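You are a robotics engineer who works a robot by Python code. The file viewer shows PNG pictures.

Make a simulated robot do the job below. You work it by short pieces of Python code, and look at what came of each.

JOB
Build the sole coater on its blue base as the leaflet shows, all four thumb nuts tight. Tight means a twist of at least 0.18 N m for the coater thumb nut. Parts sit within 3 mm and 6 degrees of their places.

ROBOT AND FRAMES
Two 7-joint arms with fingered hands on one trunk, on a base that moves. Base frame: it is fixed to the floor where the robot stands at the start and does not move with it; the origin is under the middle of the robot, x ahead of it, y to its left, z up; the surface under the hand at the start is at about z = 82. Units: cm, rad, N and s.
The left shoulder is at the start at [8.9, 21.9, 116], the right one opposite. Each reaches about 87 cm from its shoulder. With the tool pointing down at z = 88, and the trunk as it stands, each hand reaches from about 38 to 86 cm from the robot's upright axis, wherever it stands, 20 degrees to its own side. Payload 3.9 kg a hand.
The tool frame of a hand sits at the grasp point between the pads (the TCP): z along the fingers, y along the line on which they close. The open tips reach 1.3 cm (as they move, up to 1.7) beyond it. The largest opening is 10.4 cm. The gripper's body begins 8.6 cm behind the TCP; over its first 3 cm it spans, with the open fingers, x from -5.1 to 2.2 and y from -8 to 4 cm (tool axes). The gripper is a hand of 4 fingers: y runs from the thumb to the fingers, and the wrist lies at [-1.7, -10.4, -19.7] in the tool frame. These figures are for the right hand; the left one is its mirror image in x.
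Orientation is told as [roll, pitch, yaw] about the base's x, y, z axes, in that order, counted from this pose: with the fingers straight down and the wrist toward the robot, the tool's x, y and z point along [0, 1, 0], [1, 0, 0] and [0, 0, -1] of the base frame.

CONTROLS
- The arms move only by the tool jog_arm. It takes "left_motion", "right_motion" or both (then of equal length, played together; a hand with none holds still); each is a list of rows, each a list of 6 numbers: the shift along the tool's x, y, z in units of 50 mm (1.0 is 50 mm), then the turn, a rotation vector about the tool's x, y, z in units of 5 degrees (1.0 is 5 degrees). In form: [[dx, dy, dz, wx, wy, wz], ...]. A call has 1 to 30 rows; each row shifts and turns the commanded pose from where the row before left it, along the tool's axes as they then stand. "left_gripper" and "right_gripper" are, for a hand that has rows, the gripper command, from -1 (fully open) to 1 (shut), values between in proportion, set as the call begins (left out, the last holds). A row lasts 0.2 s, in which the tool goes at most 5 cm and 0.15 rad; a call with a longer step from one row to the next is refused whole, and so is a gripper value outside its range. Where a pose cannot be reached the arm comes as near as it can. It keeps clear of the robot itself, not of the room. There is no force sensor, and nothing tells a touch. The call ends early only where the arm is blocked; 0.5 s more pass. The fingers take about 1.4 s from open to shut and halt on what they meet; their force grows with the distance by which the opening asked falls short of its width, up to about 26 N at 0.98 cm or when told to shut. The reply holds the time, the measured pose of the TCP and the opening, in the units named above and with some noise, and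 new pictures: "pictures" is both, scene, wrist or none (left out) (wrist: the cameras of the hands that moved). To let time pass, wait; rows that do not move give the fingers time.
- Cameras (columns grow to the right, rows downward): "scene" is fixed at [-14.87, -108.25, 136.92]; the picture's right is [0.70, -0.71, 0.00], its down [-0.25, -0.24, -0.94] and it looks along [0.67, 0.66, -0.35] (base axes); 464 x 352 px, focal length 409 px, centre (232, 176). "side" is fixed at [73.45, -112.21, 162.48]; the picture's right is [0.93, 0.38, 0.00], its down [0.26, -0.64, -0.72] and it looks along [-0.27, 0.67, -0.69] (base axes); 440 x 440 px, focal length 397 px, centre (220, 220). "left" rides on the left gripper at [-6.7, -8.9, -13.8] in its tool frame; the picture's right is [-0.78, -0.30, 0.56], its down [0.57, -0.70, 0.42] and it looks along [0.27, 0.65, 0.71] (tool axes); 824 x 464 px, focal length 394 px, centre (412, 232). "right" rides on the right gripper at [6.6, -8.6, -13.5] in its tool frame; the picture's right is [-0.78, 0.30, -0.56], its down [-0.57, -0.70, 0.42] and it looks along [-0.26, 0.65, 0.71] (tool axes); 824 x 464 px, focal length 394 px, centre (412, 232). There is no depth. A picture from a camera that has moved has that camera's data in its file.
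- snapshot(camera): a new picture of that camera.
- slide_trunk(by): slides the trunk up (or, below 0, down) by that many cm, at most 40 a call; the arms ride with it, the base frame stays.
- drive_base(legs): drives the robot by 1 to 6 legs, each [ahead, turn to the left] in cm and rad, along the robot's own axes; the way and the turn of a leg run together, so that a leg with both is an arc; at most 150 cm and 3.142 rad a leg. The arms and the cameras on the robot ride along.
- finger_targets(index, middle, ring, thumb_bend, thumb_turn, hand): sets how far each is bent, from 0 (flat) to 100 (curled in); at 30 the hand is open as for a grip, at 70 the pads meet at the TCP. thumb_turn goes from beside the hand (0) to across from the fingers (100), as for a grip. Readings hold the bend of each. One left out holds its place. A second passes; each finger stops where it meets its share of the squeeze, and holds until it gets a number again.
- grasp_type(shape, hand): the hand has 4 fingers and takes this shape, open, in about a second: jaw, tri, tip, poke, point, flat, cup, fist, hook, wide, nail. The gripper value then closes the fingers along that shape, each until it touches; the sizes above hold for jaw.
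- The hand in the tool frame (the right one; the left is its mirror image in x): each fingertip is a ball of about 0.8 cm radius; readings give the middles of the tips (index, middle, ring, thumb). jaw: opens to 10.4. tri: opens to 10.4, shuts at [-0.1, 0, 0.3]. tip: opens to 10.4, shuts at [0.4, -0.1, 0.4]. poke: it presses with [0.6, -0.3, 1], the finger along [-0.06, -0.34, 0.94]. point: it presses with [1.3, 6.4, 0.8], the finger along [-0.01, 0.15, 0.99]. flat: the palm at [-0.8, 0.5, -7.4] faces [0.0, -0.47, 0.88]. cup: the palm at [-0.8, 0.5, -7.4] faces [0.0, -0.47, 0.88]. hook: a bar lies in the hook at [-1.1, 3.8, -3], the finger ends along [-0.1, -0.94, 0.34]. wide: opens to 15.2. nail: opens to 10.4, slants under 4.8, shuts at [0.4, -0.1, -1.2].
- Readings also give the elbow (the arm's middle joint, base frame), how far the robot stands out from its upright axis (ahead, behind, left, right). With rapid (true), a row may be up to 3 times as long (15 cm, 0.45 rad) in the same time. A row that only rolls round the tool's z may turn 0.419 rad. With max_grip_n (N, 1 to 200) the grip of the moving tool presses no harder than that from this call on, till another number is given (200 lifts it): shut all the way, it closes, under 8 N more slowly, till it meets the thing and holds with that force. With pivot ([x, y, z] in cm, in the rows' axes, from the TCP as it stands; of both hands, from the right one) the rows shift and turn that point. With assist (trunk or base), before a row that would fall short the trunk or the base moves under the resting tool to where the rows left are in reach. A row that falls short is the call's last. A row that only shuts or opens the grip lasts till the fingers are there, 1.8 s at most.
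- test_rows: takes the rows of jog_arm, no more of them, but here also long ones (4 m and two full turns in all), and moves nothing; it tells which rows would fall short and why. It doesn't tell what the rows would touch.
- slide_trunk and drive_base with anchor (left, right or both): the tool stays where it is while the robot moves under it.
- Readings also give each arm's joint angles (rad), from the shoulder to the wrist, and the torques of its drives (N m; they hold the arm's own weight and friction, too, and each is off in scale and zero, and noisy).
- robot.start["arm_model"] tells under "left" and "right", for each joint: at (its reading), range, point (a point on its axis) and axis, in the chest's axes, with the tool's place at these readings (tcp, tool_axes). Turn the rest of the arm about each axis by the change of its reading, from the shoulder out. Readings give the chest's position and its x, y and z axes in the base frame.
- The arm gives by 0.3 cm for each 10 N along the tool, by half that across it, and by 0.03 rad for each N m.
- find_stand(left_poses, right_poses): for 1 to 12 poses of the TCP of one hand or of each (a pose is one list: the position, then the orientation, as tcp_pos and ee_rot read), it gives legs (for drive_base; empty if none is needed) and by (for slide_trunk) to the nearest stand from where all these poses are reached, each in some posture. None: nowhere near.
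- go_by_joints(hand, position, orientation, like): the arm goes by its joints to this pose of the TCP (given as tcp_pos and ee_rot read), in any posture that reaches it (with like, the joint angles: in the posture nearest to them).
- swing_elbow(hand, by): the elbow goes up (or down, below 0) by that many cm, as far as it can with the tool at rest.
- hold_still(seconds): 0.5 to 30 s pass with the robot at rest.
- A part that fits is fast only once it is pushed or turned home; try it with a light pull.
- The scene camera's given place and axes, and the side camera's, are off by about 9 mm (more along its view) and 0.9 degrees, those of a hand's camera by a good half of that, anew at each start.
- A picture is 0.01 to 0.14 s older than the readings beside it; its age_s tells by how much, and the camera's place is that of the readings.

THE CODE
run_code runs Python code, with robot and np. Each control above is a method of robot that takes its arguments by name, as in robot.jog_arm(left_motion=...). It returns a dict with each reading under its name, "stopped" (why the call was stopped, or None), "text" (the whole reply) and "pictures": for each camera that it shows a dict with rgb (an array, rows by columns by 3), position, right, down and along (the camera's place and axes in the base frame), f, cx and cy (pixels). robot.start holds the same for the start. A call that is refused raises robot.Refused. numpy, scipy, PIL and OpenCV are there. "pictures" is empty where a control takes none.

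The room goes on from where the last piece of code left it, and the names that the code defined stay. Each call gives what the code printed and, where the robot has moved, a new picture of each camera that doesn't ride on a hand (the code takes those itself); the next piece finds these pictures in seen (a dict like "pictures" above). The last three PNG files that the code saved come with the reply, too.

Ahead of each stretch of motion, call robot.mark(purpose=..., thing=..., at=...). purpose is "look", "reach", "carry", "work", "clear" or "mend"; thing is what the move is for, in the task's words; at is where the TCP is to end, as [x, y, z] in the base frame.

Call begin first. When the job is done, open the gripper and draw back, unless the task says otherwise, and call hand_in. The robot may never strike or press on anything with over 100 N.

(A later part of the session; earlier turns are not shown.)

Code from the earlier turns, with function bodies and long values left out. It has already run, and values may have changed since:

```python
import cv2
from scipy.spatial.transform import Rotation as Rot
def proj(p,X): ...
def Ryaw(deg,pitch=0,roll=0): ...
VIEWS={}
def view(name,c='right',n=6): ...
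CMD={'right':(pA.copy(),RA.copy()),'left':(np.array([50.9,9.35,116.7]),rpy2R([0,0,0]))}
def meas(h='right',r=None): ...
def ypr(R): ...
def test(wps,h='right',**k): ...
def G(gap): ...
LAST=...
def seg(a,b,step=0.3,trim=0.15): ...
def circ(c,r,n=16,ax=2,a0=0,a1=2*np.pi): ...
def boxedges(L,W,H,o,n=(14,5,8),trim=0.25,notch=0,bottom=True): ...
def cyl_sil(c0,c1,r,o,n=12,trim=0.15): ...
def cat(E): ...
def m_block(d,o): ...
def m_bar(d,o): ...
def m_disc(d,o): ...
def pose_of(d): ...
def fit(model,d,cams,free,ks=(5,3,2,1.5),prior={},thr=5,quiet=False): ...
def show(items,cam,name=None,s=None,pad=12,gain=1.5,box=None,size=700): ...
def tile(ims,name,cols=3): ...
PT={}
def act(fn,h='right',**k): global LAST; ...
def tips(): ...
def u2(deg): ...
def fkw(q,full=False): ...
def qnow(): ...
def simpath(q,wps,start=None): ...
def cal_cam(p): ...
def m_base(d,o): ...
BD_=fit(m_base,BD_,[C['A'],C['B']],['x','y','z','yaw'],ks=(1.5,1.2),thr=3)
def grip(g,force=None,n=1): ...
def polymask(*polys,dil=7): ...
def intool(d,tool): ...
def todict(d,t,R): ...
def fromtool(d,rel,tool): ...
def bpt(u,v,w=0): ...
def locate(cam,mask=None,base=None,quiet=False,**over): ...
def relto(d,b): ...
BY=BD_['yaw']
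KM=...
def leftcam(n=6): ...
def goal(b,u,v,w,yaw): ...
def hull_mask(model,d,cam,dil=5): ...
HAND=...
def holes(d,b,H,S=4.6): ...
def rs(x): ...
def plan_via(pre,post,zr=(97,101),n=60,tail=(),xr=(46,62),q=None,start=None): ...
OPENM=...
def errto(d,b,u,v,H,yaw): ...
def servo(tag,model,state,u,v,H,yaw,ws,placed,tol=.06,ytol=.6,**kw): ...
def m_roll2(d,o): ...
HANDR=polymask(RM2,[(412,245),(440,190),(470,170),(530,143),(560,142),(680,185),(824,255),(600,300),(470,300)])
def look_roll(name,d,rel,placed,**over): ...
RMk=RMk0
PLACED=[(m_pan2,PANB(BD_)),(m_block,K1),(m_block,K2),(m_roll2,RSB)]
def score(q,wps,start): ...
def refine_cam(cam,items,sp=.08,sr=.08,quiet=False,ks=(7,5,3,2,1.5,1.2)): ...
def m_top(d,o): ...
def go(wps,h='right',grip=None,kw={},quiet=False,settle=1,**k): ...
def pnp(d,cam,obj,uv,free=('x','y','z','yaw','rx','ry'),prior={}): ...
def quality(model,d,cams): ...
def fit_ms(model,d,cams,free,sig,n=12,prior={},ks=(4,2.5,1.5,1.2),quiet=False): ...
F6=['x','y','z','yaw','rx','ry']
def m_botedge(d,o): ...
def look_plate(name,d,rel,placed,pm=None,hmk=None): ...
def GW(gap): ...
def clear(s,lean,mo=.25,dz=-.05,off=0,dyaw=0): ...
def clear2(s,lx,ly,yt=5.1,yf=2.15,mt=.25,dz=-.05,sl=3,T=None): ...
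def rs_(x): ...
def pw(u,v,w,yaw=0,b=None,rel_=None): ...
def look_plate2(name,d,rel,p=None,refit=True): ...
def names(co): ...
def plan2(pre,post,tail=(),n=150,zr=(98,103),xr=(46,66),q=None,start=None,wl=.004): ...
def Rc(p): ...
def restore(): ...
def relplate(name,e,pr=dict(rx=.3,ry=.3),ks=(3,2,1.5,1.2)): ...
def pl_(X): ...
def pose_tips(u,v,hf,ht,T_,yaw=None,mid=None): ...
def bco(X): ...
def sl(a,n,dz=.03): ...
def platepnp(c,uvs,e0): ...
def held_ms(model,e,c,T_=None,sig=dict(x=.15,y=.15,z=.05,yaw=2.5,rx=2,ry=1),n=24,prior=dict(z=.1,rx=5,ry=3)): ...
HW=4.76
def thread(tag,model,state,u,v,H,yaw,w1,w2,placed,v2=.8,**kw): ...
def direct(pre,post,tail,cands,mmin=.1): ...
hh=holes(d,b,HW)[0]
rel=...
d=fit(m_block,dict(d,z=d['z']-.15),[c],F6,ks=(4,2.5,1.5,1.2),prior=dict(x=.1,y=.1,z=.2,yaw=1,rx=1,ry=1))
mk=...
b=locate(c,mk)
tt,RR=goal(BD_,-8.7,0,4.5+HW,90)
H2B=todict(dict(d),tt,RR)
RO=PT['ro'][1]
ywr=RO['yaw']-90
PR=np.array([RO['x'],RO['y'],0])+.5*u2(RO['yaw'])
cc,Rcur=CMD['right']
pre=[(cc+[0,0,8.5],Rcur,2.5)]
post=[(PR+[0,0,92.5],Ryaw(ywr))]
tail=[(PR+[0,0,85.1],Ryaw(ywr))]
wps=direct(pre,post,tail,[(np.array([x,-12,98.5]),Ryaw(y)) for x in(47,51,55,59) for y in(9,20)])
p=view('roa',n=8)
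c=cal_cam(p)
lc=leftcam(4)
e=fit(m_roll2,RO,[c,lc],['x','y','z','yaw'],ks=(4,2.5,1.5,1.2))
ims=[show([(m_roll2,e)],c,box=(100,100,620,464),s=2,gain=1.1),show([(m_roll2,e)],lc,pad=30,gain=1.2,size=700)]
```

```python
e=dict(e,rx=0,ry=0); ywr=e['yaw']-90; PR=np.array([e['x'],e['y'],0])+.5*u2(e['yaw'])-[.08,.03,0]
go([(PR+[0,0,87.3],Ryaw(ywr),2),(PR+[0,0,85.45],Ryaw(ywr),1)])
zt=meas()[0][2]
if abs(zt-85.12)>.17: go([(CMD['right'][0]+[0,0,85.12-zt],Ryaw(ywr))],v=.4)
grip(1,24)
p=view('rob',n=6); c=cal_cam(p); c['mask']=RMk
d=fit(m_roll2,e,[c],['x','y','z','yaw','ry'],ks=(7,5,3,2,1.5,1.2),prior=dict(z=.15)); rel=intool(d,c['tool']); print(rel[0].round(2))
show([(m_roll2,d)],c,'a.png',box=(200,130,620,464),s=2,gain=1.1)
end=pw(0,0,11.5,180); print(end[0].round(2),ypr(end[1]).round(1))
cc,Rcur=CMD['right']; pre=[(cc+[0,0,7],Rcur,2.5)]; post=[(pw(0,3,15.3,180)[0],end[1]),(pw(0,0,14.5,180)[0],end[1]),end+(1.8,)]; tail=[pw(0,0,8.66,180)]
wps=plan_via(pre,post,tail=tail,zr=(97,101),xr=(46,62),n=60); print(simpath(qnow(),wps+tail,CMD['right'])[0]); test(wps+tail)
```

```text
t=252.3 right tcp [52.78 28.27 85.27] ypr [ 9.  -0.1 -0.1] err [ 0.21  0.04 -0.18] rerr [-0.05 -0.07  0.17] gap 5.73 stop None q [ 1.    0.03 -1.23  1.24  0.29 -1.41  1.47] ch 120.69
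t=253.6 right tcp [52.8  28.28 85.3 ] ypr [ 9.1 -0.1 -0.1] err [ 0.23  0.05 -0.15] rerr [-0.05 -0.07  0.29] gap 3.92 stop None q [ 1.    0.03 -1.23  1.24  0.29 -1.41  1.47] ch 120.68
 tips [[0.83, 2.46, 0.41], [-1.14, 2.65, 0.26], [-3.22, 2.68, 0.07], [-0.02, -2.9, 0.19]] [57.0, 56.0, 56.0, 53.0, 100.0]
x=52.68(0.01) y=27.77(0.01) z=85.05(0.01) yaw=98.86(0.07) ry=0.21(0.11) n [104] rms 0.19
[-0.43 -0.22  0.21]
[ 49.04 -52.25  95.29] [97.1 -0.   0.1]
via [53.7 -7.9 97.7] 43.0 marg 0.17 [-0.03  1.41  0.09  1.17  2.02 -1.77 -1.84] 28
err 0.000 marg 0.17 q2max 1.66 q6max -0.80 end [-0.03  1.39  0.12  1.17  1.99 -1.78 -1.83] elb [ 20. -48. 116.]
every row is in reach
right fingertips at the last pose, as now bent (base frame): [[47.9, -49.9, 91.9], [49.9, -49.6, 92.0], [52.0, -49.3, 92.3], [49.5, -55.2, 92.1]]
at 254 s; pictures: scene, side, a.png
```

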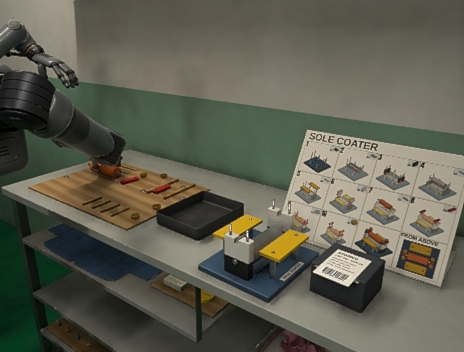

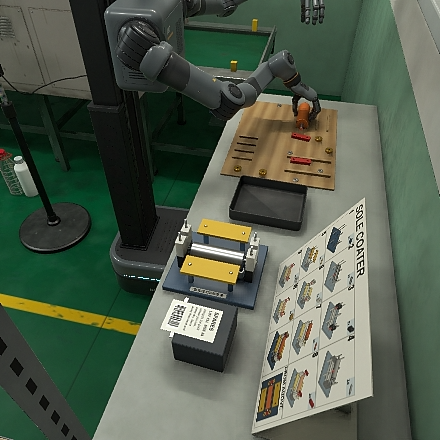

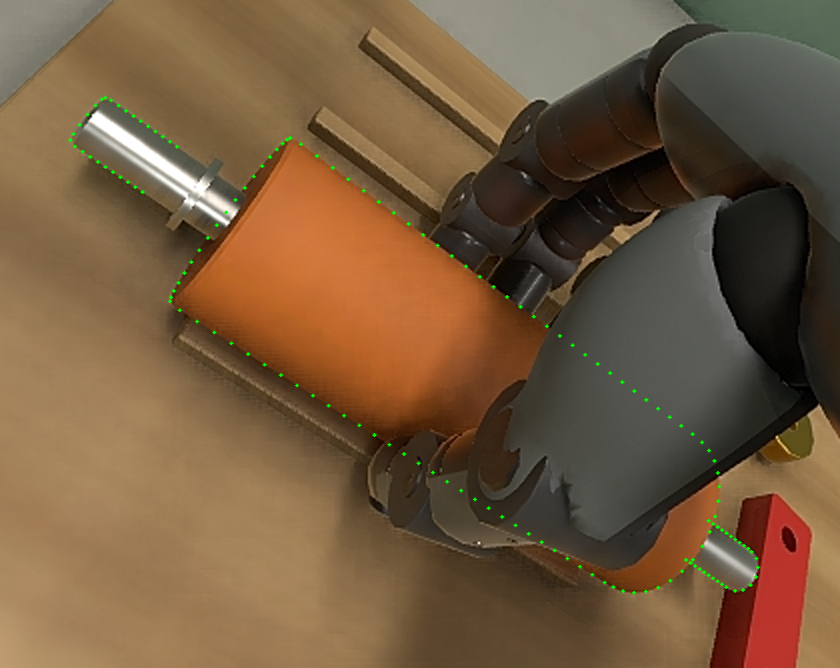

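```python
robot.mark(purpose='carry',thing='orange roller',at=tail[0][0].tolist())
go([(cc+[0,0,3],Rcur,1.5)],settle=0); print(tips().tolist()); T_=tips()
if (T_[0,1]+T_[1,1])/2-T_[3,1]>5.1:
    go(wps,v=4.2,w=.12,acc=1.2); print(tips().tolist())
    p=view('roc',n=8); c=cal_cam(p); dd=fromtool(d,rel,c['tool'])
    show([(m_roll2,dd),(m_base,dict(BD_,lugs=0))],c,'a.png',box=(100,60,640,464),s=2,gain=1.2)
```

```text
t=254.7 right tcp [52.77 28.25 88.35] ypr [ 9.  -0.1  0.1] err [ 0.2   0.02 -0.1 ] rerr [ 0.07 -0.05  0.17] gap 3.38 stop None q [ 1.03  0.05 -1.2   1.31  0.33 -1.48  1.46] ch 120.91
[[0.83, 2.46, 0.41], [-1.09, 2.51, 0.35], [-3.22, 2.68, 0.07], [0.03, -2.88, 0.32]]
t=260.4 right tcp [ 49.14 -52.34  95.35] ypr [97.1  0.1  0.1] err [ 0.1  -0.09  0.06] rerr [-0.09 -0.06  0.03] gap 3.37 stop None q [-0.04  1.48  0.1   1.18  2.08 -1.78 -1.82] ch 120.63
[[0.83, 2.46, 0.41], [-1.09, 2.51, 0.35], [-3.13, 2.46, -0.01], [0.03, -2.88, 0.32]]
at 260 s; pictures: scene, side, a.png
```

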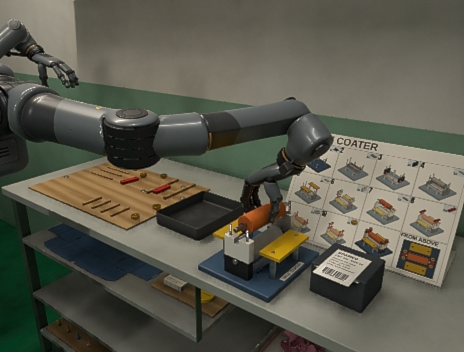

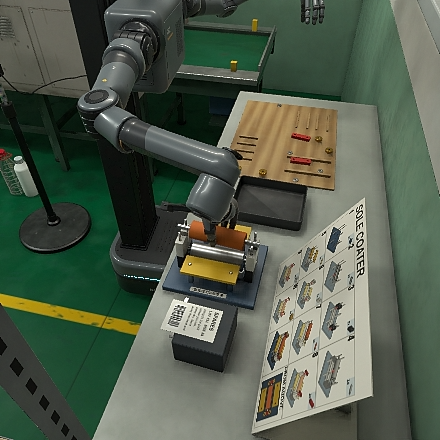

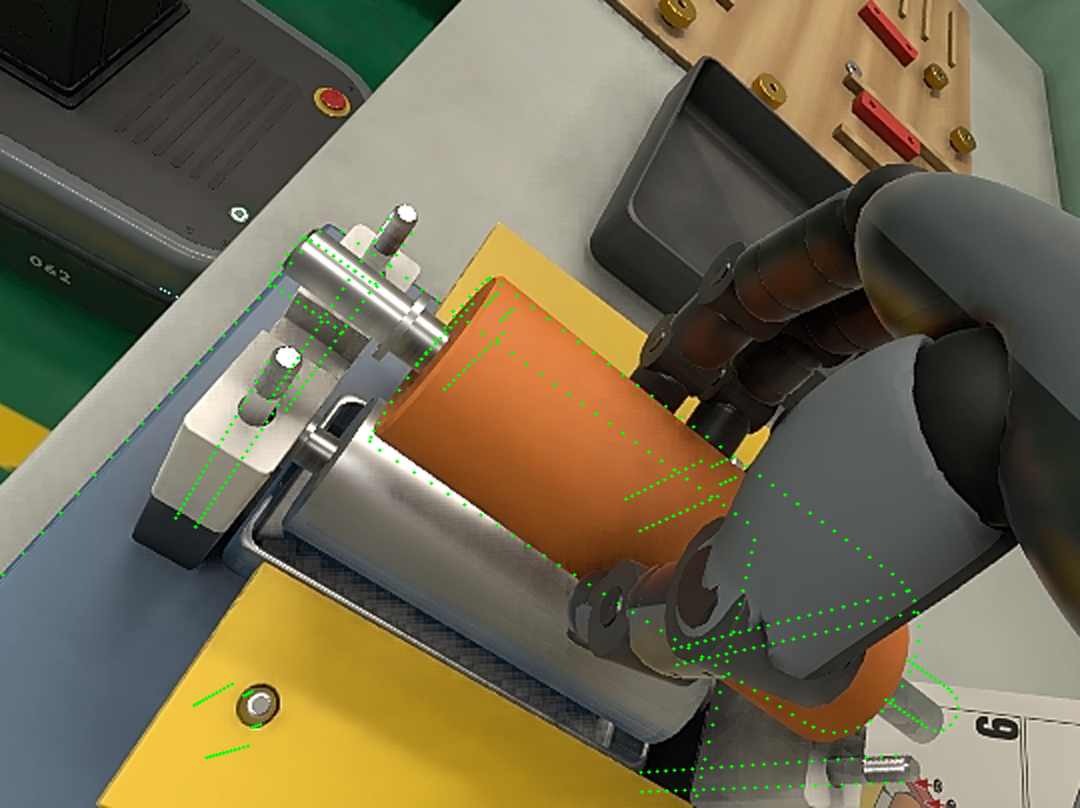

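```python
ASM={}
def addpart(name,model,d,u,v,w,yaw,**k): ASM[name]=dict(model=model,d=dict(d),t=np.array([u,v,w],float),R=Rot.from_euler('z',yaw,degrees=True).as_matrix(),**k)
dB=dict(L=6.8,W=2.0,S=4.6,r=.35); dP=dict(L=13.2,W=5.2,H=.75,S=10,r=.4)
def m_box(d,o): return cat(boxedges(d['L'],d['W'],d['H'],o,n=(16,6,d.get('nv',0))))
def m_blk(d,o): return cat(boxedges(d['L'],d['W'],d['H'],o,notch=0.75))
def m_rbody(d,o):
    E=cyl_sil((-d['L']/2,0,0),(d['L']/2,0,0),d['R'],o,24,.3); return cat(E)
for s_ in(1,-1):
    addpart(f'y{s_}',m_box,dP,0,s_*6.6,6.3,0,box=1)
    addpart(f'k{s_}',None,dict(dB,H=4.5),s_*8.7,0,4.5,90,box=1)
    addpart(f'h{s_}',m_blk,dict(dB,H=4.76),s_*8.7,0,9.28,90,box=1)
addpart('rs',None,dict(L=13.2,R=2.2),0,0,3.9,0,cyl=1)
def occluded(Pm,o,skip=None):
    D=o-Pm; hid=np.zeros(len(Pm),bool)
    for k,a in ASM.items():
        if k==skip: continue
        p=(Pm-a['t'])@a['R']; dd=D@a['R']; q=a['d']
        if a.get('box'):
            lo=np.array([-q['L']/2-.06,-q['W']/2-.06,-q['H']+.02]); hi=np.array([q['L']/2+.06,q['W']/2+.06,0.0])
            with np.errstate(all='ignore'): t1=(lo-p)/dd; t2=(hi-p)/dd
            tn=np.minimum(t1,t2).max(1); tf=np.maximum(t1,t2).min(1); hid|=(tf>np.maximum(tn,0)+1e-4)&(tf>.004)&(tn<1)
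        else:
            ax=0 if a.get('cyl') else 2; ii=[i for i in range(3) if i!=ax]; l0,l1=((-q['L']/2,q['L']/2) if ax==0 else (-q['H'],0))
            A=(dd[:,ii]**2).sum(1); B=(p[:,ii]*dd[:,ii]).sum(1); C=(p[:,ii]**2).sum(1)-(q['R']+.08)**2; disc=B*B-A*C; sq=np.sqrt(np.maximum(disc,0))
            with np.errstate(all='ignore'): t1=(l0-p[:,ax])/dd[:,ax]; t2=(l1-p[:,ax])/dd[:,ax]
            tn=np.maximum((-B-sq)/A,np.minimum(t1,t2)); tf=np.minimum((-B+sq)/A,np.maximum(t1,t2)); hid|=(disc>0)&(tf>np.maximum(tn,0))&(tf>.004)&(tn<1)
    return hid
_AC={}
def m_asm(d,o):
    E=[]; sdx,sdy,sh=BD_['sdx'],BD_['sdy'],BD_['sh']
    for a in(1,-1):
        for b_ in(1,-1):
            E+=cyl_sil((a*sdx,b_*sdy,9.4),(a*sdx,b_*sdy,sh-.12),BD_['sr'],o,14)
            if d.get('tipr'): E.append((*circ((a*sdx,b_*sdy,sh),d['tipr'],10),True))
            E+=cyl_sil((a*5,b_*6.6,.2),(a*5,b_*6.6,5.4),.7,o,10)
    for s in(1,-1):
        E.append((*seg((-BD_['hx'],s*BD_['hy'],-.04),(BD_['hx'],s*BD_['hy'],-.04),30,.6),s*o[1]<BD_['hy']))
        E.append((*seg((s*BD_['hx'],-BD_['hy'],-.04),(s*BD_['hx'],BD_['hy'],-.04),30,.6),s*o[0]<BD_['hx']))
    out=[(cat(E),None)]
    for k,a in ASM.items():
        if a['model'] is None: continue
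        Pm,Tm,v=a['model'](a['d'],a['R'].T@(o-a['t'])); out.append(((Pm@a['R'].T+a['t'],Tm@a['R'].T,v),k))
    key=(tuple(np.round(o*2)),len(ASM),d.get('tipr'))
    if key not in _AC: _AC[key]=np.concatenate([occluded(x[0],o,k) for x,k in out])
    return np.concatenate([x[0] for x,k in out]),np.concatenate([x[1] for x,k in out]),np.concatenate([x[2] for x,k in out])&~_AC[key]
def locate2(cam,mask,quiet=True,b0=None,**k):
    c=dict(cam); c['mask']=mask; b=dict(x=BD_['x'],y=BD_['y'],z=BD_['z']-.05,yaw=BD_['yaw'],rx=0,ry=0,**k)
    return fit(m_asm,b,[c],F6,ks=(4,2.5,1.5,1.2),thr=4,prior=dict(x=.12,y=.12,z=.08,yaw=.12,rx=.1,ry=.1),quiet=quiet)
def rollmask(e,c):
    mk=HANDR|hull_mask(m_roll2,dict(e,A=13.3),c); t,R=pose_of(e); ax=proj(c,np.array([t-R[:,0]*10.1,t+R[:,0]*10.1])); cv2.line(mk,tuple(ax[0].astype(int).tolist()),tuple(ax[1].astype(int).tolist()),1,40); return mk
c['mask']=RMk
d=fit(m_roll2,dd,[c],['x','y','z','yaw','ry'],ks=(7,5,3,2,1.5,1.2),prior=dict(z=.2)); rel=intool(d,c['tool'])
b=locate2(c,rollmask(d,c),quiet=False); print(errto(d,b,0,0,0,180))
show([(m_roll2,d),(m_asm,b)],c,'a.png',box=(100,130,620,464),s=3,gain=1.2)
```

```text
x=49.60(0.00) y=-52.56(0.01) z=94.93(0.01) yaw=-174.84(0.07) ry=-1.59(0.10) n [105] rms 0.17
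x=49.47(0.00) y=-52.40(0.01) z=83.77(0.01) yaw=7.01(0.02) rx=0.11(0.05) ry=-0.00(0.02) n [201] rms 0.33
(array([ 0.105, -0.145, 11.156]), array([-0.153,  1.59 , -1.85 ]))
at 260 s; pictures: a.png
```

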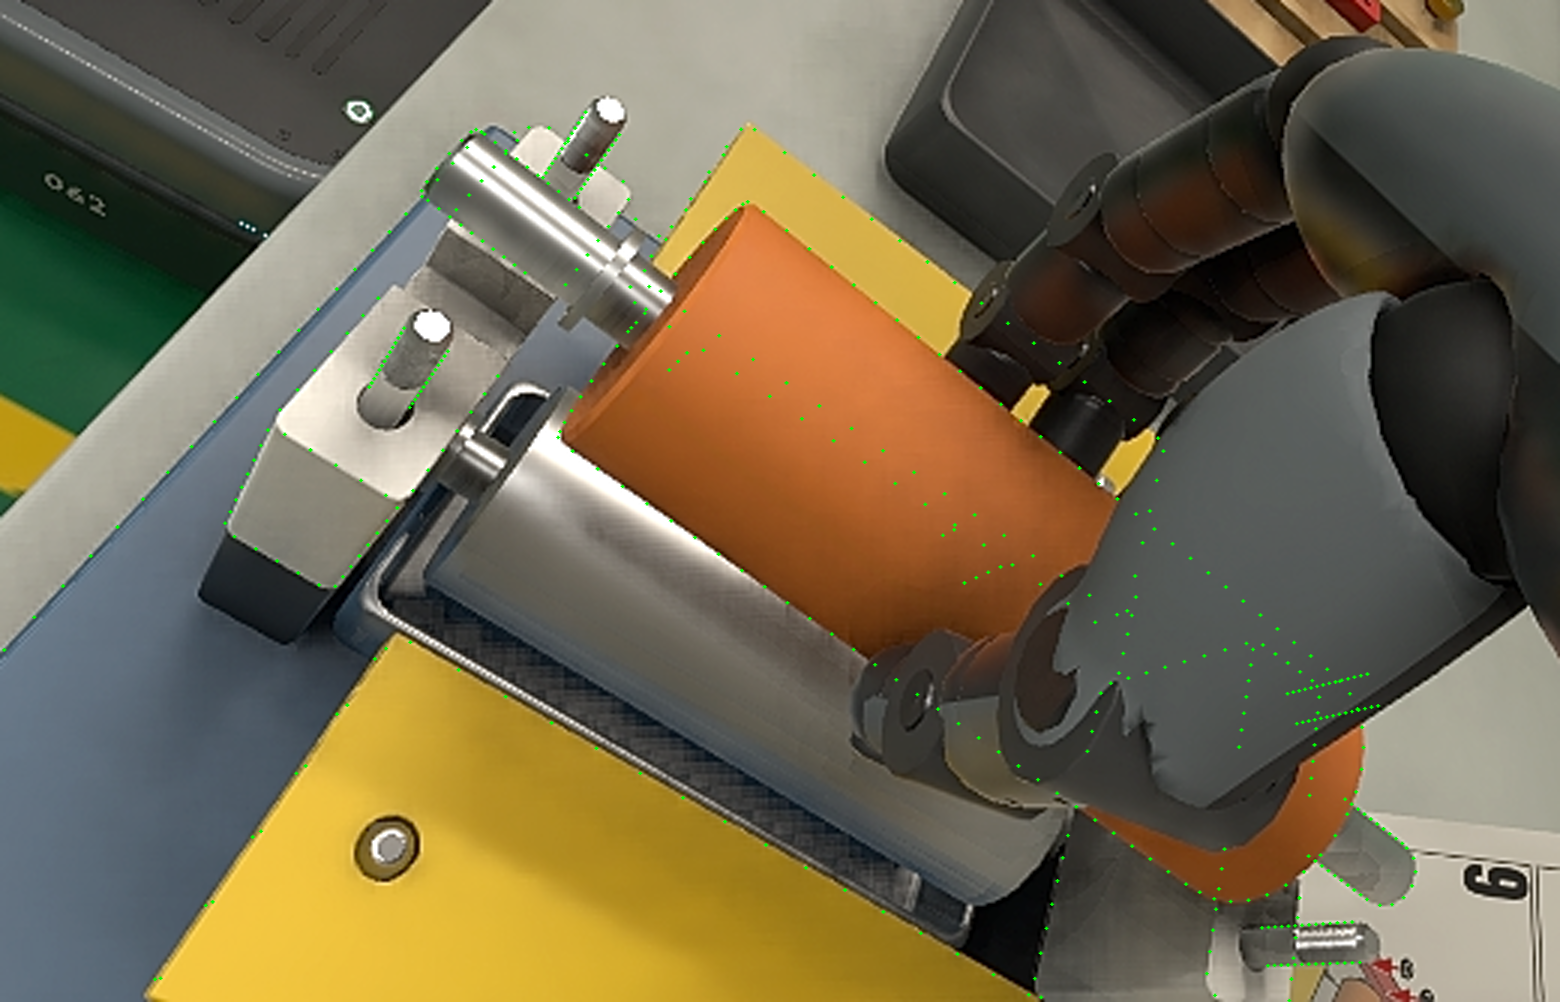

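```python
cams=[]
def addv(k,mask,names):
    cv_=cal_cam(VIEWS[k]); cv_['mask']=mask; cams.append((k,cv_,names))
c['mask']=rollmask(d,c); cams.append(('roc',dict(c),None))
ASM_all=dict(ASM)
def sub(names):
    ASM.clear(); ASM.update({k:v for k,v in ASM_all.items() if names is None or k in names}); _AC.clear()
pm_=polymask([(225,240),(335,225),(365,235),(470,330),(470,400),(380,380),(320,320)])
addv('h2c',polymask(HAND)|polymask([(325,305),(385,240),(445,270),(470,400),(395,360)]),['y1','y-1','k1','k-1','h1','rs'])
addv('h1c',polymask(HAND)|polymask([(328,305),(385,243),(445,270),(470,400),(395,355)]),['y1','y-1','k1','k-1','rs'])
addv('h2r',cv2.dilate(polymask(HAND),np.ones((25,25),np.uint8)),None)
addv('h1r',cv2.dilate(polymask(HAND),np.ones((25,25),np.uint8)),['y1','y-1','k1','k-1','h1','rs'])
for k,cv_,nm in cams:
    sub(nm); keep={kk:a['model'] for kk,a in ASM.items()}
    for a in ASM.values(): a['model']=None
    _AC.clear(); b0=locate2(cv_,cv_['mask'],quiet=False)
    for kk,a in ASM.items(): a['model']=keep[kk]
    _AC.clear(); tb,Rb=pose_of(b0); o=Rb.T@(cv_['position']-tb)
    for kk,a in ASM.items():
        if a['model'] is None: continue
        def mm(dq,oo,a=a,kk=kk,o=o):
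            Pm,Tm,v=a['model'](a['d'],a['R'].T@(o-a['t'])); return Pm,Tm,v&~occluded(Pm@a['R'].T+a['t'],o,kk)
        Pm,Tm,v=mm(None,None); m2=lambda dq,oo,Pm=Pm,Tm=Tm,v=v:(Pm,Tm,v)
        d0=todict({},tb+Rb@a['t'],Rb@a['R'])
        try:
            d1=fit(m2,d0,[cv_],['x','y','z','yaw'],ks=(3,2,1.5,1.2),prior=dict(x=.06,y=.06,yaw=.5,z=.3),thr=4,quiet=True); print('   ',k,kk,relto(d1,b0)[0].round(2),relto(d1,b0)[1][2].round(1))
        except Exception as ex: print('   ',kk,'-')
sub(None)
```

```text
x=49.45(0.01) y=-52.43(0.01) z=83.60(0.05) yaw=6.91(0.03) rx=-0.00(0.05) ry=0.05(0.04) n [99] rms 0.21
    roc y1 [0.03 6.61 6.57] 0.2
    roc h1 [8.75 0.   9.42] 90.2
    roc y-1 [-0.01 -6.57  6.49] 0.2
    roc h-1 [-8.66  0.    9.38] 90.2
x=49.41(0.04) y=-52.46(0.01) z=83.52(0.02) yaw=6.86(0.04) rx=-0.02(0.08) ry=0.01(0.10) n [87] rms 0.32
    h2c y1 [0.08 6.66 6.49] -0.0
    h2c h1 [8.69 0.01 9.46] 90.2
    h2c y-1 [ 0.03 -6.6   6.62] 0.1
x=49.55(0.01) y=-52.47(0.01) z=83.40(0.03) yaw=6.87(0.05) rx=-0.14(0.06) ry=0.12(0.09) n [53] rms 0.21
    h1c y1 [-0.03  6.72  6.66] -0.0
    h1c y-1 [-0.01 -6.59  6.46] 0.0
x=49.43(0.05) y=-52.43(0.01) z=83.48(0.02) yaw=6.87(0.06) rx=-0.02(0.07) ry=-0.02(0.10) n [69] rms 0.15
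    h2r y1 [0.09 6.66 6.46] -0.2
    h2r h1 [8.69 0.   9.43] 90.4
    h2r y-1 [-0.  -6.6  6.3] 0.0
    h2r h-1 [-8.66 -0.02  9.4 ] 89.6
x=49.36(0.01) y=-52.42(0.02) z=83.52(0.03) yaw=6.86(0.08) rx=0.03(0.09) ry=0.00(0.10) n [19] rms 0.10
    h1r y1 [0.07 6.68 6.47] -0.1
    h1r h1 [ 8.75 -0.    9.32] 89.7
    h1r y-1 [ 0.04 -6.59  6.46] 0.1
at 260 s; pictures: none, as the robot has not moved
```

```python
for s_ in(1,-1): ASM[f'y{s_}']['t'][2]=6.47; ASM[f'h{s_}']['t'][2]=9.40; ASM[f'k{s_}']['t'][2]=4.62
ASM['rs']['t'][2]=4.0; _AC.clear()
def look_ro(name,d,rel,p=None):
    p=view(name,n=8) if p is None else p; c=cal_cam(p); e=fromtool(d,rel,c['tool']); c['mask']=RMk.copy()
    t,R=pose_of(BD_)
    for v_ in(-2.3,):
        ax=proj(c,np.array([t+R@[-8.7,v_,9],t+R@[-8.7,v_,12]])); cv2.line(c['mask'],tuple(ax[0].astype(int).tolist()),tuple(ax[1].astype(int).tolist()),1,26)
    e=fit(m_roll2,e,[c],['x','y','z','yaw','ry'],ks=(5,3,2,1.5,1.2),prior=dict(z=.15),quiet=True)
    b=locate2(c,rollmask(e,c),quiet=False); er,r=errto(e,b,0,0,0,180); rel=intool(e,c['tool']); print('roller',er.round(3),r.round(2),rel[0].round(2))
    return c,b,e,rel
c,b,d,rel=look_ro('roc',d,rel,p)
def nudge_ro(w,gain=.9):
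    er,r=errto(d,b,0,0,0,180); tb,Rb_=pose_of(b); cc,Rcur=CMD['right']; r=np.array([0,r[1] if abs(r[1])>.25 else 0,r[2] if abs(r[2])>.2 else 0]); dR=Rot.from_rotvec(-Rb_@np.radians(r)).as_matrix()
    lever=c['tool'][0]-pose_of(d)[0]; return cc+Rb_@np.array([-gain*er[0],-gain*er[1],w-er[2]])+dR@lever-lever,dR@Rcur
go([nudge_ro(10.5)],v=.4,w=.02)
c,b,d,rel=look_ro('rod',d,rel)
show([(m_roll2,d),(m_asm,b)],c,'a.png',box=(100,130,620,464),s=3,gain=1.2)
```

```text
x=49.46(0.00) y=-52.41(0.01) z=83.67(0.01) yaw=7.01(0.02) rx=0.11(0.04) ry=0.05(0.02) n [196] rms 0.30
roller [ 0.108 -0.141 11.264] [-0.15  1.54 -1.86] [-0.44 -0.22  0.36]
t=261.3 right tcp [ 48.96 -52.24  94.39] ypr [99.  -0.1 -1.5] err [ 0.05 -0.08 -0.12] rerr [ 0.11 -0.03  0.07] gap 3.36 stop None q [-0.06  1.46  0.12  1.19  2.08 -1.77 -1.86] ch 120.63
x=49.41(0.00) y=-52.39(0.01) z=83.55(0.01) yaw=7.28(0.02) rx=0.30(0.04) ry=-0.17(0.02) n [206] rms 0.31
roller [ 0.005  0.057 10.529] [-0.13  0.35 -0.29] [-0.44 -0.23  0.36]
at 261 s; pictures: scene, side, a.png
```

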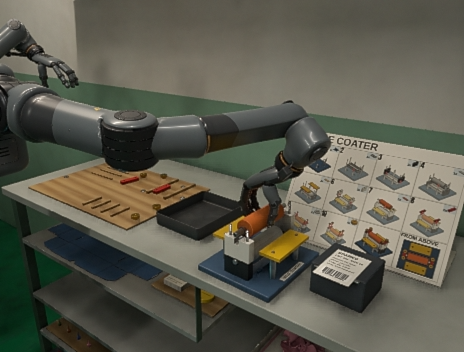

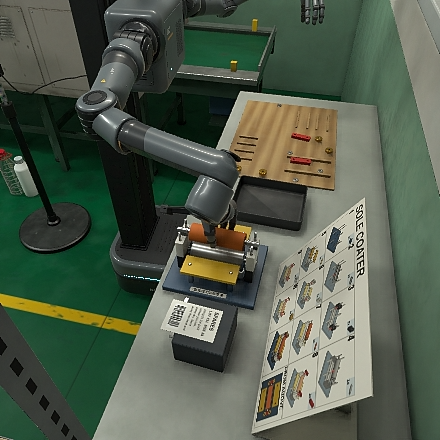

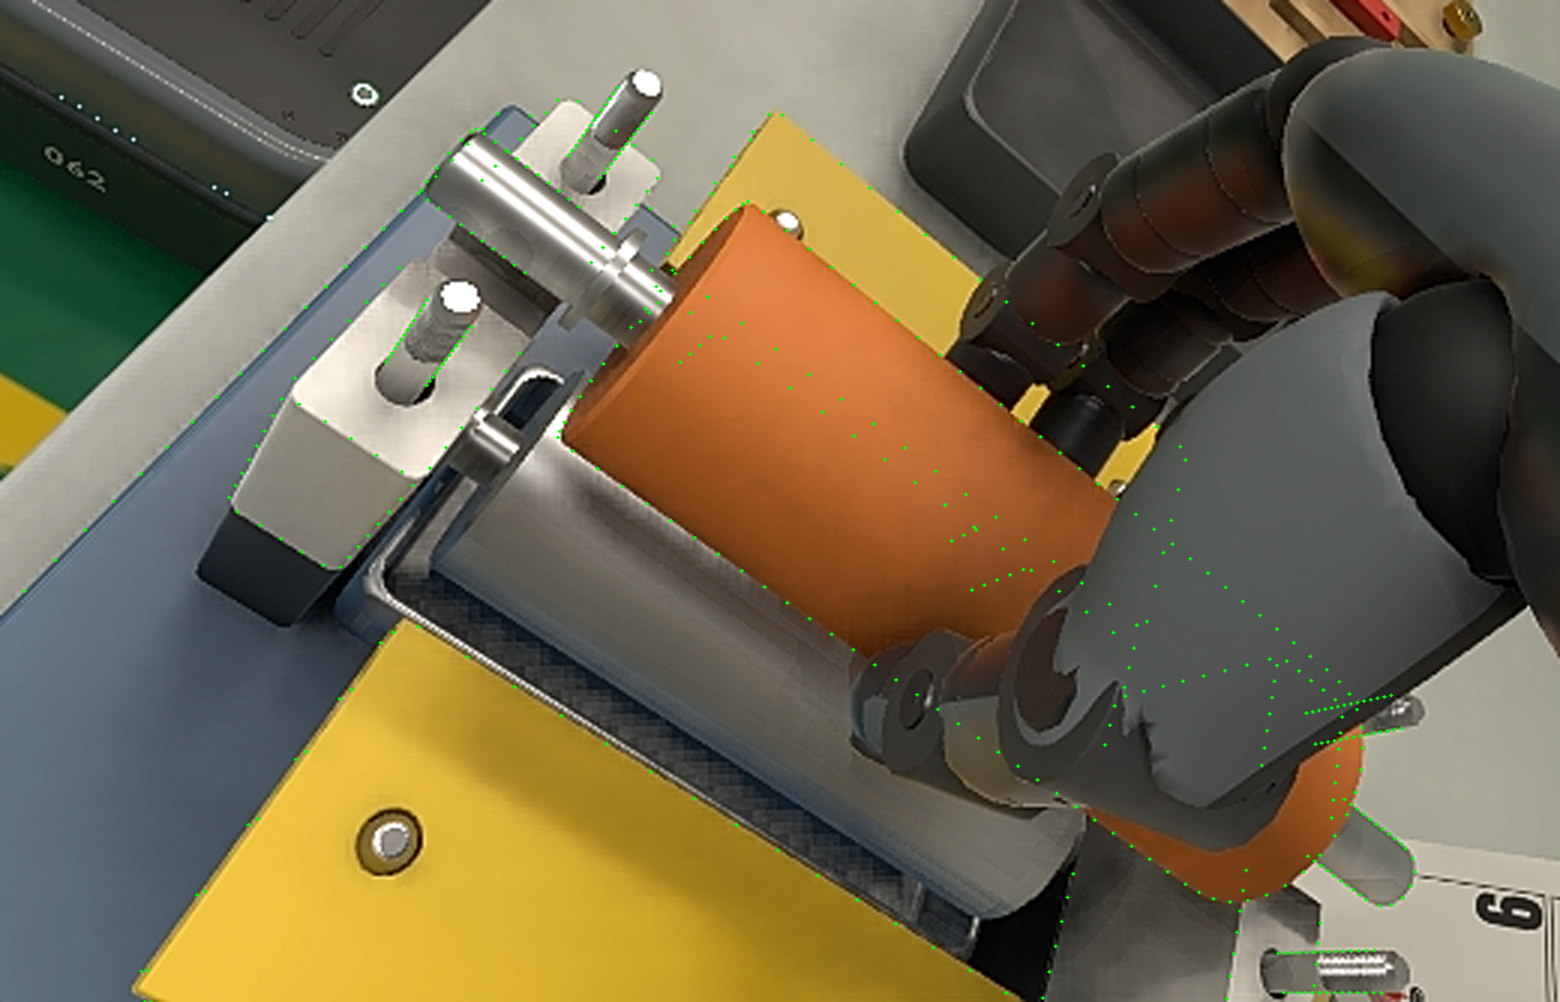

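```python
r0_=rel
pn,Rn=nudge_ro(9.3,gain=.6); go([(pn+u2(BY)*.02,CMD['right'][1])],v=.3)
c,b,d,rel=look_ro('roe',d,rel); er,r=errto(d,b,0,0,0,180)
ims=[show([(m_roll2,d),(m_asm,b)],c,box=(150,130,620,464),s=2,gain=1.2)]
if abs(er[2]-9.3)<.25 and abs(r[1])<.7:
    pn,Rn=nudge_ro(8.8,gain=.4); go([(pn,CMD['right'][1])],v=.3)
    c,b,d,rel=look_ro('rof',d,rel); ims.append(show([(m_roll2,d),(m_asm,b)],c,box=(150,130,620,464),s=2,gain=1.2))
tile(ims,'a.png')
```

```text
t=262.9 right tcp [ 48.99 -52.32  93.1 ] ypr [98.8 -0.2 -1.5] err [ 0.06 -0.14 -0.18] rerr [ 0.22 -0.01 -0.16] gap 3.36 stop None q [-0.05  1.44  0.1   1.18  2.05 -1.76 -1.87] ch 120.63
x=49.52(0.00) y=-52.54(0.01) z=83.66(0.01) yaw=6.87(0.02) rx=0.15(0.04) ry=-0.00(0.02) n [221] rms 0.29
roller [-0.008  0.027  9.151] [0.08 0.41 0.2 ] [-0.45 -0.23  0.35]
t=263.6 right tcp [ 49.05 -52.37  92.86] ypr [98.8 -0.2 -1.3] err [ 0.12 -0.18 -0.06] rerr [ 0.2   0.16 -0.16] gap 3.36 stop None q [-0.04  1.43  0.09  1.18  2.05 -1.76 -1.87] ch 120.63
x=49.50(0.00) y=-52.52(0.01) z=83.59(0.01) yaw=6.85(0.02) rx=0.03(0.05) ry=-0.01(0.02) n [213] rms 0.30
roller [ 0.052 -0.008  8.893] [0.14 0.57 0.23] [-0.46 -0.21  0.38]
at 264 s; pictures: scene, side, a.png
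```

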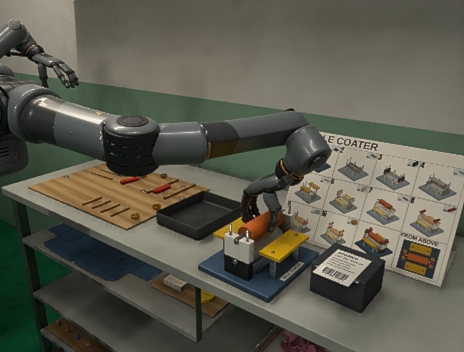

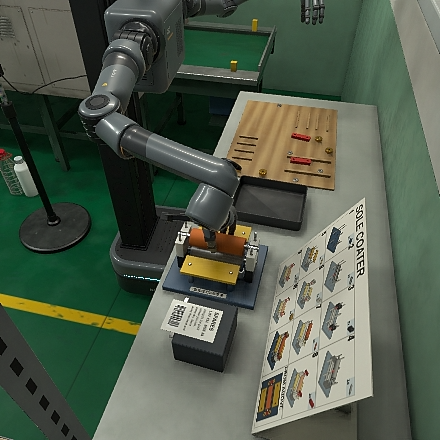

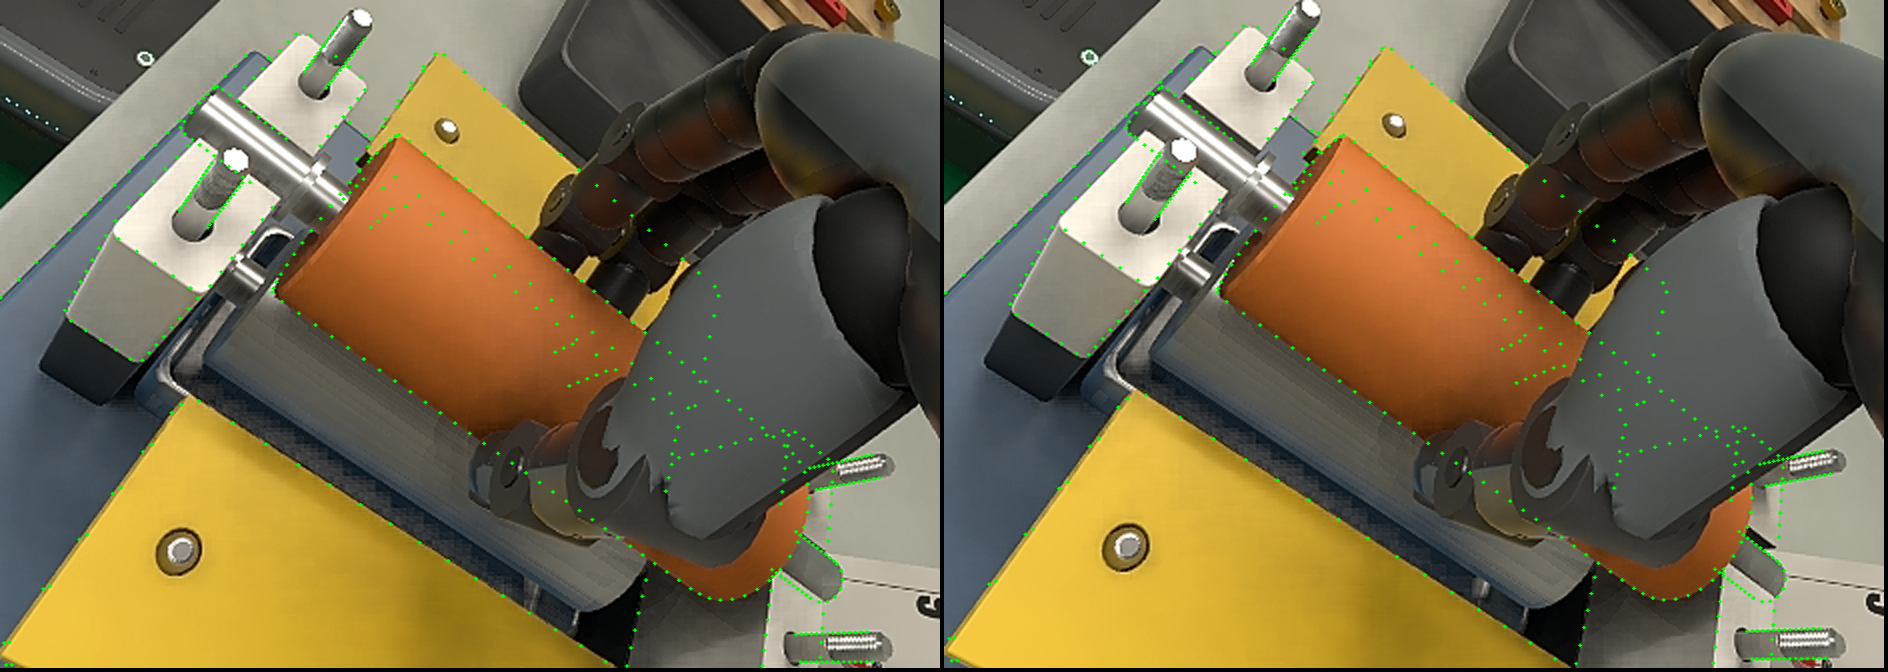

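```python
robot.mark(purpose='clear',thing='orange roller',at=(CMD['right'][0]+[0,0,8]).tolist())
grip(G(6.0)); RMk0=RMk; RMk=cv2.dilate(RMk,np.ones((21,21),np.uint8)); HR0=HANDR; HANDR=cv2.dilate(HANDR,np.ones((21,21),np.uint8))
c,b,d,rel=look_ro('rog',d,rel); RMk=RMk0; HANDR=HR0
show([(m_roll2,d),(m_asm,b)],c,'a.png',box=(150,130,620,464),s=2,gain=1.2)
addpart('ro',m_rbody,dict(L=13.2,R=2.2),0,0,8.8,0,cyl=1); _AC.clear()
R2_=PT['r2'][1]; PR=np.array([R2_['x'],R2_['y'],0]); ywr=R2_['yaw']
cc,Rcur=CMD['right']; pre=[(cc+[0,0,7],Rcur,2.5)]; post=[(PR+[0,0,90.5],Ryaw(ywr))]; tail=[(PR+[0,0,84.1],Ryaw(ywr))]
wps=direct(pre,post,tail,[(np.array([x,-15,98.5]),Ryaw(y)) for x in(52,55,58,61) for y in(45,30,60)]); s_,q1=simpath(qnow(),wps+tail,CMD['right']); print(s_)
for u_ in(8.7,-8.7):
    for yw_ in(97,-83):
        st_=fkw(q1); print(u_,yw_); w_=plan_via([(st_[0]+[0,0,6],st_[1])],[(bpt(u_,2,15),Ryaw(yw_)),(bpt(u_,0,10.5),Ryaw(yw_))],q=q1,start=st_,n=25,zr=(96,101))
```

```text
t=265.1 right tcp [ 49.02 -52.32  92.87] ypr [98.8 -0.2 -1.6] err [ 0.09 -0.13 -0.05] rerr [ 0.24 -0.13 -0.1 ] gap 6.01 stop None q [-0.04  1.43  0.09  1.18  2.05 -1.76 -1.87] ch 120.63
 tips [[0.99, 3.75, 0.44], [-1.11, 3.64, 0.35], [-3.2, 3.84, 0.14], [0.0, -3.84, 0.27]] [47.0, 47.0, 47.0, 47.0, 99.0]
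x=49.44(0.00) y=-52.47(0.01) z=83.64(0.01) yaw=6.91(0.02) rx=0.05(0.04) ry=-0.09(0.02) n [183] rms 0.28
roller [ 0.145 -0.057  9.266] [0.04 3.54 2.8 ] [-0.58 -0.32 -0.03]
[ 52.  -15.   98.5] 45.0 marg 0.03 err 1.001 q2 2.54 q6 -0.41
[ 52.  -15.   98.5] 30.0 marg 0.03 err 1.001 q2 2.54 q6 -0.56
[ 52.  -15.   98.5] 60.0 marg 0.03 err 1.002 q2 2.54 q6 -0.07
[ 55.  -15.   98.5] 45.0 marg 0.03 err 1.001 q2 2.54 q6 -0.24
[ 55.  -15.   98.5] 30.0 marg 0.03 err 1.002 q2 2.54 q6 -0.49
[ 55.  -15.   98.5] 60.0 marg 0.20 err 0.000 q2 1.78 q6 -0.83
err 0.000 marg 0.20 q2max 1.77 q6max -0.84 end [ 0.81  0.36 -1.18  1.61  0.23 -1.54  1.57] elb [ 35. -20. 103.]
8.7 97
via [ 54.8 -20.5  96.1] 77.0 marg 0.13 [ 0.85  1.25 -0.58  0.5   1.89 -1.87 -2.02] 23
8.7 -83
via [ 60.9 -26.5  96.1] -46.0 marg 0.16 [ 0.03  1.21 -0.06  1.7   0.58 -1.73  1.75] 21
-8.7 97
via [ 55.2 -11.5  98.4] 26.0 marg 0.14 [-0.52  1.31  0.6   1.44  1.99 -1.82 -1.79] 23
-8.7 -83
via [ 58.1 -27.9  98.6] -23.0 marg 0.16 [-0.72  0.99  0.51  2.21  0.49 -1.72  1.7 ] 24
at 265 s; pictures: scene, side, a.png
```

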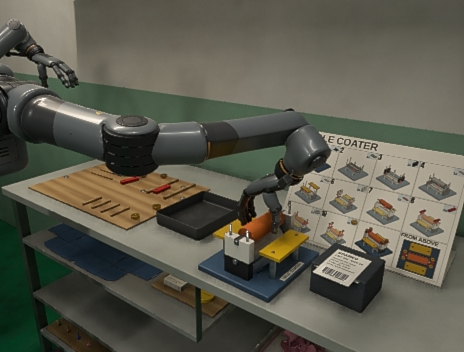

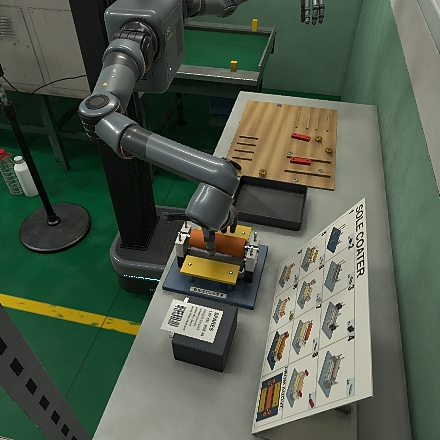

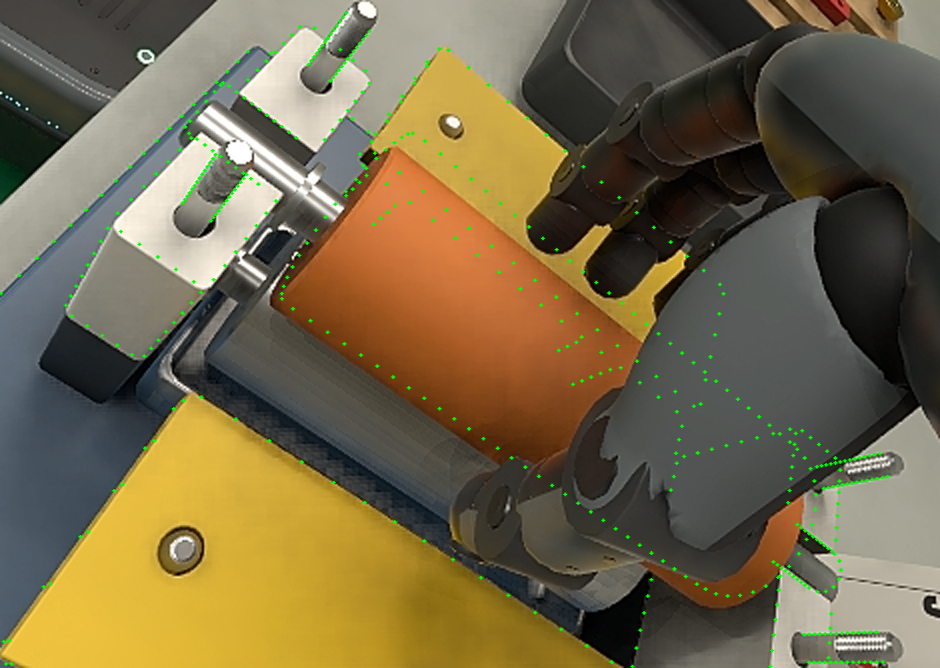

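```python
c['mask']=cv2.dilate(RMk,np.ones((21,21),np.uint8)); cv2.fillPoly(c['mask'],[np.array([(372,370),(400,350),(470,400),(460,430),(372,410)])],1); cv2.fillPoly(c['mask'],[np.array([(225,195),(285,195),(285,250),(225,250)])],1)
tt,RR=goal(b,0,0,8.45,180); d=fit(m_roll2,todict(d,tt,RR),[c],['x','y','z','yaw','ry'],ks=(4,3,2,1.5,1.2),prior=dict(z=.2)); print(errto(d,b,0,0,0,180))
ims=[show([(m_roll2,d)],c,box=(200,150,620,464),s=3,gain=1.2)]; tile(ims,'a.png')
ca=cal_cam(VIEWS['h2r']); t4,R4=goal(BD_,-8.7,0,9.35,90)
```

```text
x=49.53(0.01) y=-52.56(0.01) z=92.29(0.01) yaw=-173.02(0.10) ry=0.11(0.13) n [74] rms 0.21
(array([ 0.086, -0.085,  8.653]), array([ 0.   , -0.016,  0.07 ]))
at 265 s; pictures: a.png
```

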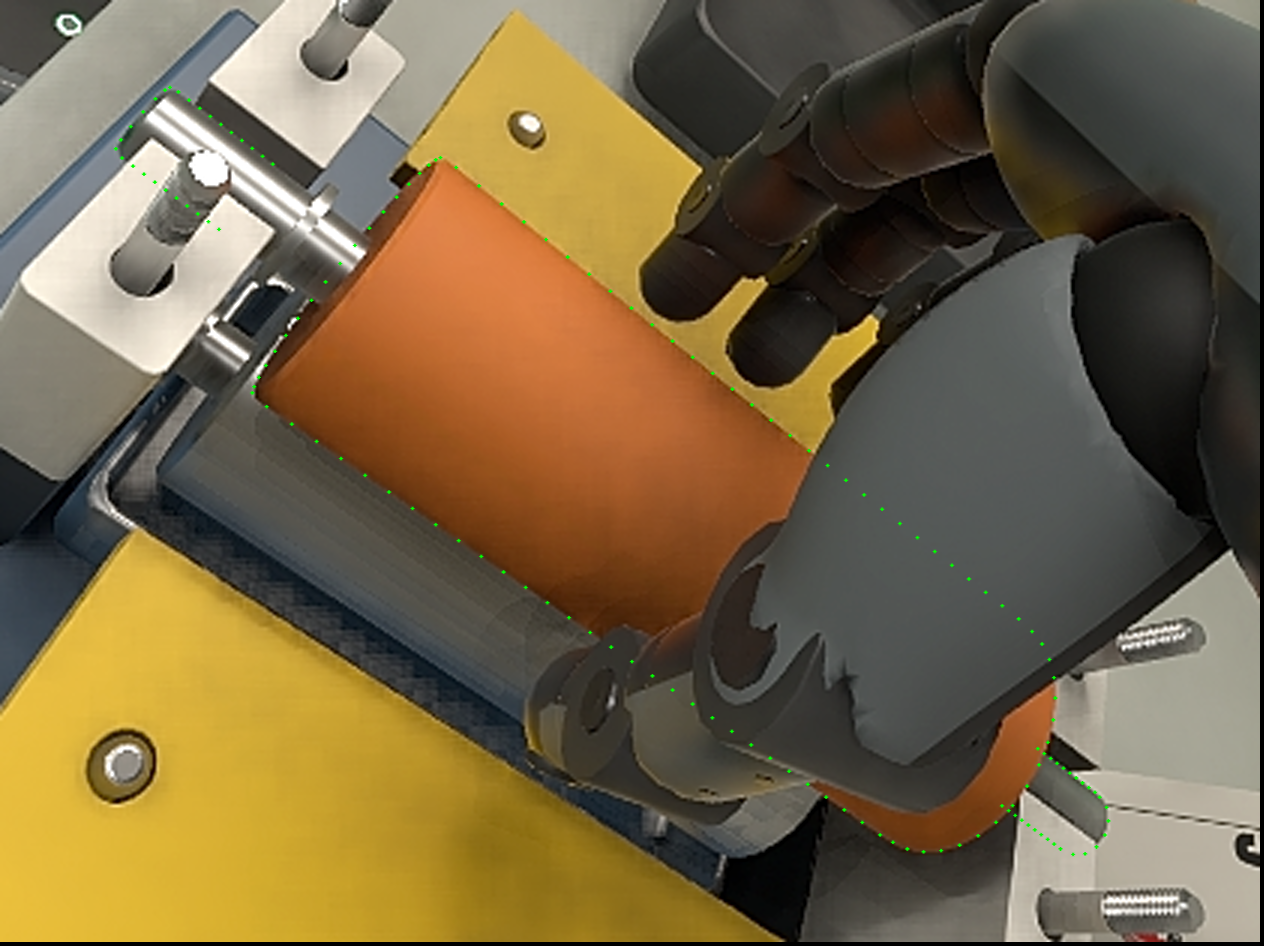

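```python
ASM['ro']['t'][2]=8.65; _AC.clear()
wps=plan2(pre,post,tail,n=100,zr=(95,99),xr=(48,62)); print(simpath(qnow(),wps+tail,CMD['right'])[0]); test(wps+tail)
```

```text
-0.21 marg 0.18 [ 0.81  0.36 -1.18  1.61  0.23 -1.54  1.57] 25 [(array([ 50., -38.,  97.]), array([95.,  0.,  0.])), (array([53., -4., 97.]), array([46.,  0.,  0.]))]
-0.21 marg 0.20 [ 0.79  0.35 -1.15  1.61  0.2  -1.55  1.54] 24 [(array([ 53., -36.,  97.]), array([81.,  2.,  0.])), (array([57.,  0., 98.]), array([27., -8., -0.]))]
-0.21 marg 0.20 [ 0.79  0.35 -1.16  1.61  0.21 -1.55  1.55] 25 [(array([ 54., -34.,  98.]), array([90.,  0.,  0.])), (array([ 57., -10.,  97.]), array([55.,  0.,  0.]))]
-0.21 marg 0.20 [ 0.81  0.36 -1.18  1.61  0.23 -1.54  1.56] 24 [(array([ 58., -29.,  96.]), array([55.,  0.,  0.])), (array([56., -6., 95.]), array([28.,  0.,  0.]))]
err 0.000 marg 0.18 q2max 1.73 q6max -0.77 end [ 0.81  0.36 -1.17  1.61  0.23 -1.54  1.56] elb [ 35. -20. 103.]
every row is in reach
right fingertips at the last pose, as now bent (base frame): [[58.9, 15.6, 83.5], [58.8, 13.5, 83.5], [58.9, 11.3, 83.8], [51.3, 15.0, 83.6]]
at 265 s; pictures: scene, side
```

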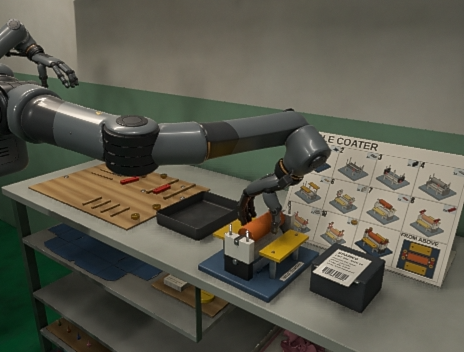

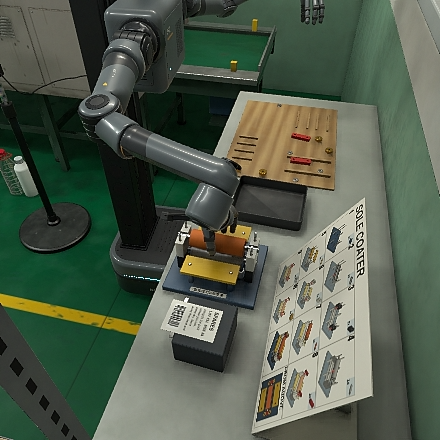

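```python
robot.mark(purpose='reach',thing='first red cap',at=tail[0][0].tolist())
go(wps,v=4.5,kw=dict(max_grip_n=6))
act('grasp_type',shape='tip',hand='right'); print(tips().tolist(),LAST['right_bend'])
p=view('r2a',n=8); c=cal_cam(p); lc=leftcam(4); c['mask']=polymask(OPENM)
e=fit(m_bar,R2_,[c,lc],['x','y','z','yaw'],ks=(4,2.5,1.5,1.2))
n4=fit(m_disc,PT['n4'][1],[c,lc],['x','y'],ks=(4,2.5,1.5,1.2))
show([(m_bar,e),(m_disc,n4)],c,'a.png',box=(200,100,680,464),s=2,gain=1.3)
```

```text
t=270.1 right tcp [55.14 14.83 90.23] ypr [-2.3  0.   0.1] err [ 0.02 -0.07 -0.27] rerr [ 0.06 -0.    0.23] gap 6.05 stop None q [ 0.84  0.37 -1.08  1.72  0.27 -1.67  1.5 ] ch 120.68
[[1.19, 5.44, 0.39], [-1.13, -0.39, -4.43], [-2.99, -0.63, -4.85], [-0.03, -5.98, 0.07]] [33.0, 92.0, 92.0, 36.0, 98.0]
x=55.09(0.01) y=14.92(0.01) z=84.07(0.02) yaw=-2.51(0.09) n [98, 98] rms 0.20
x=61.44(0.01) y=15.65(0.01) n [62, 61] rms 0.23
at 272 s; pictures: scene, side, a.png
```

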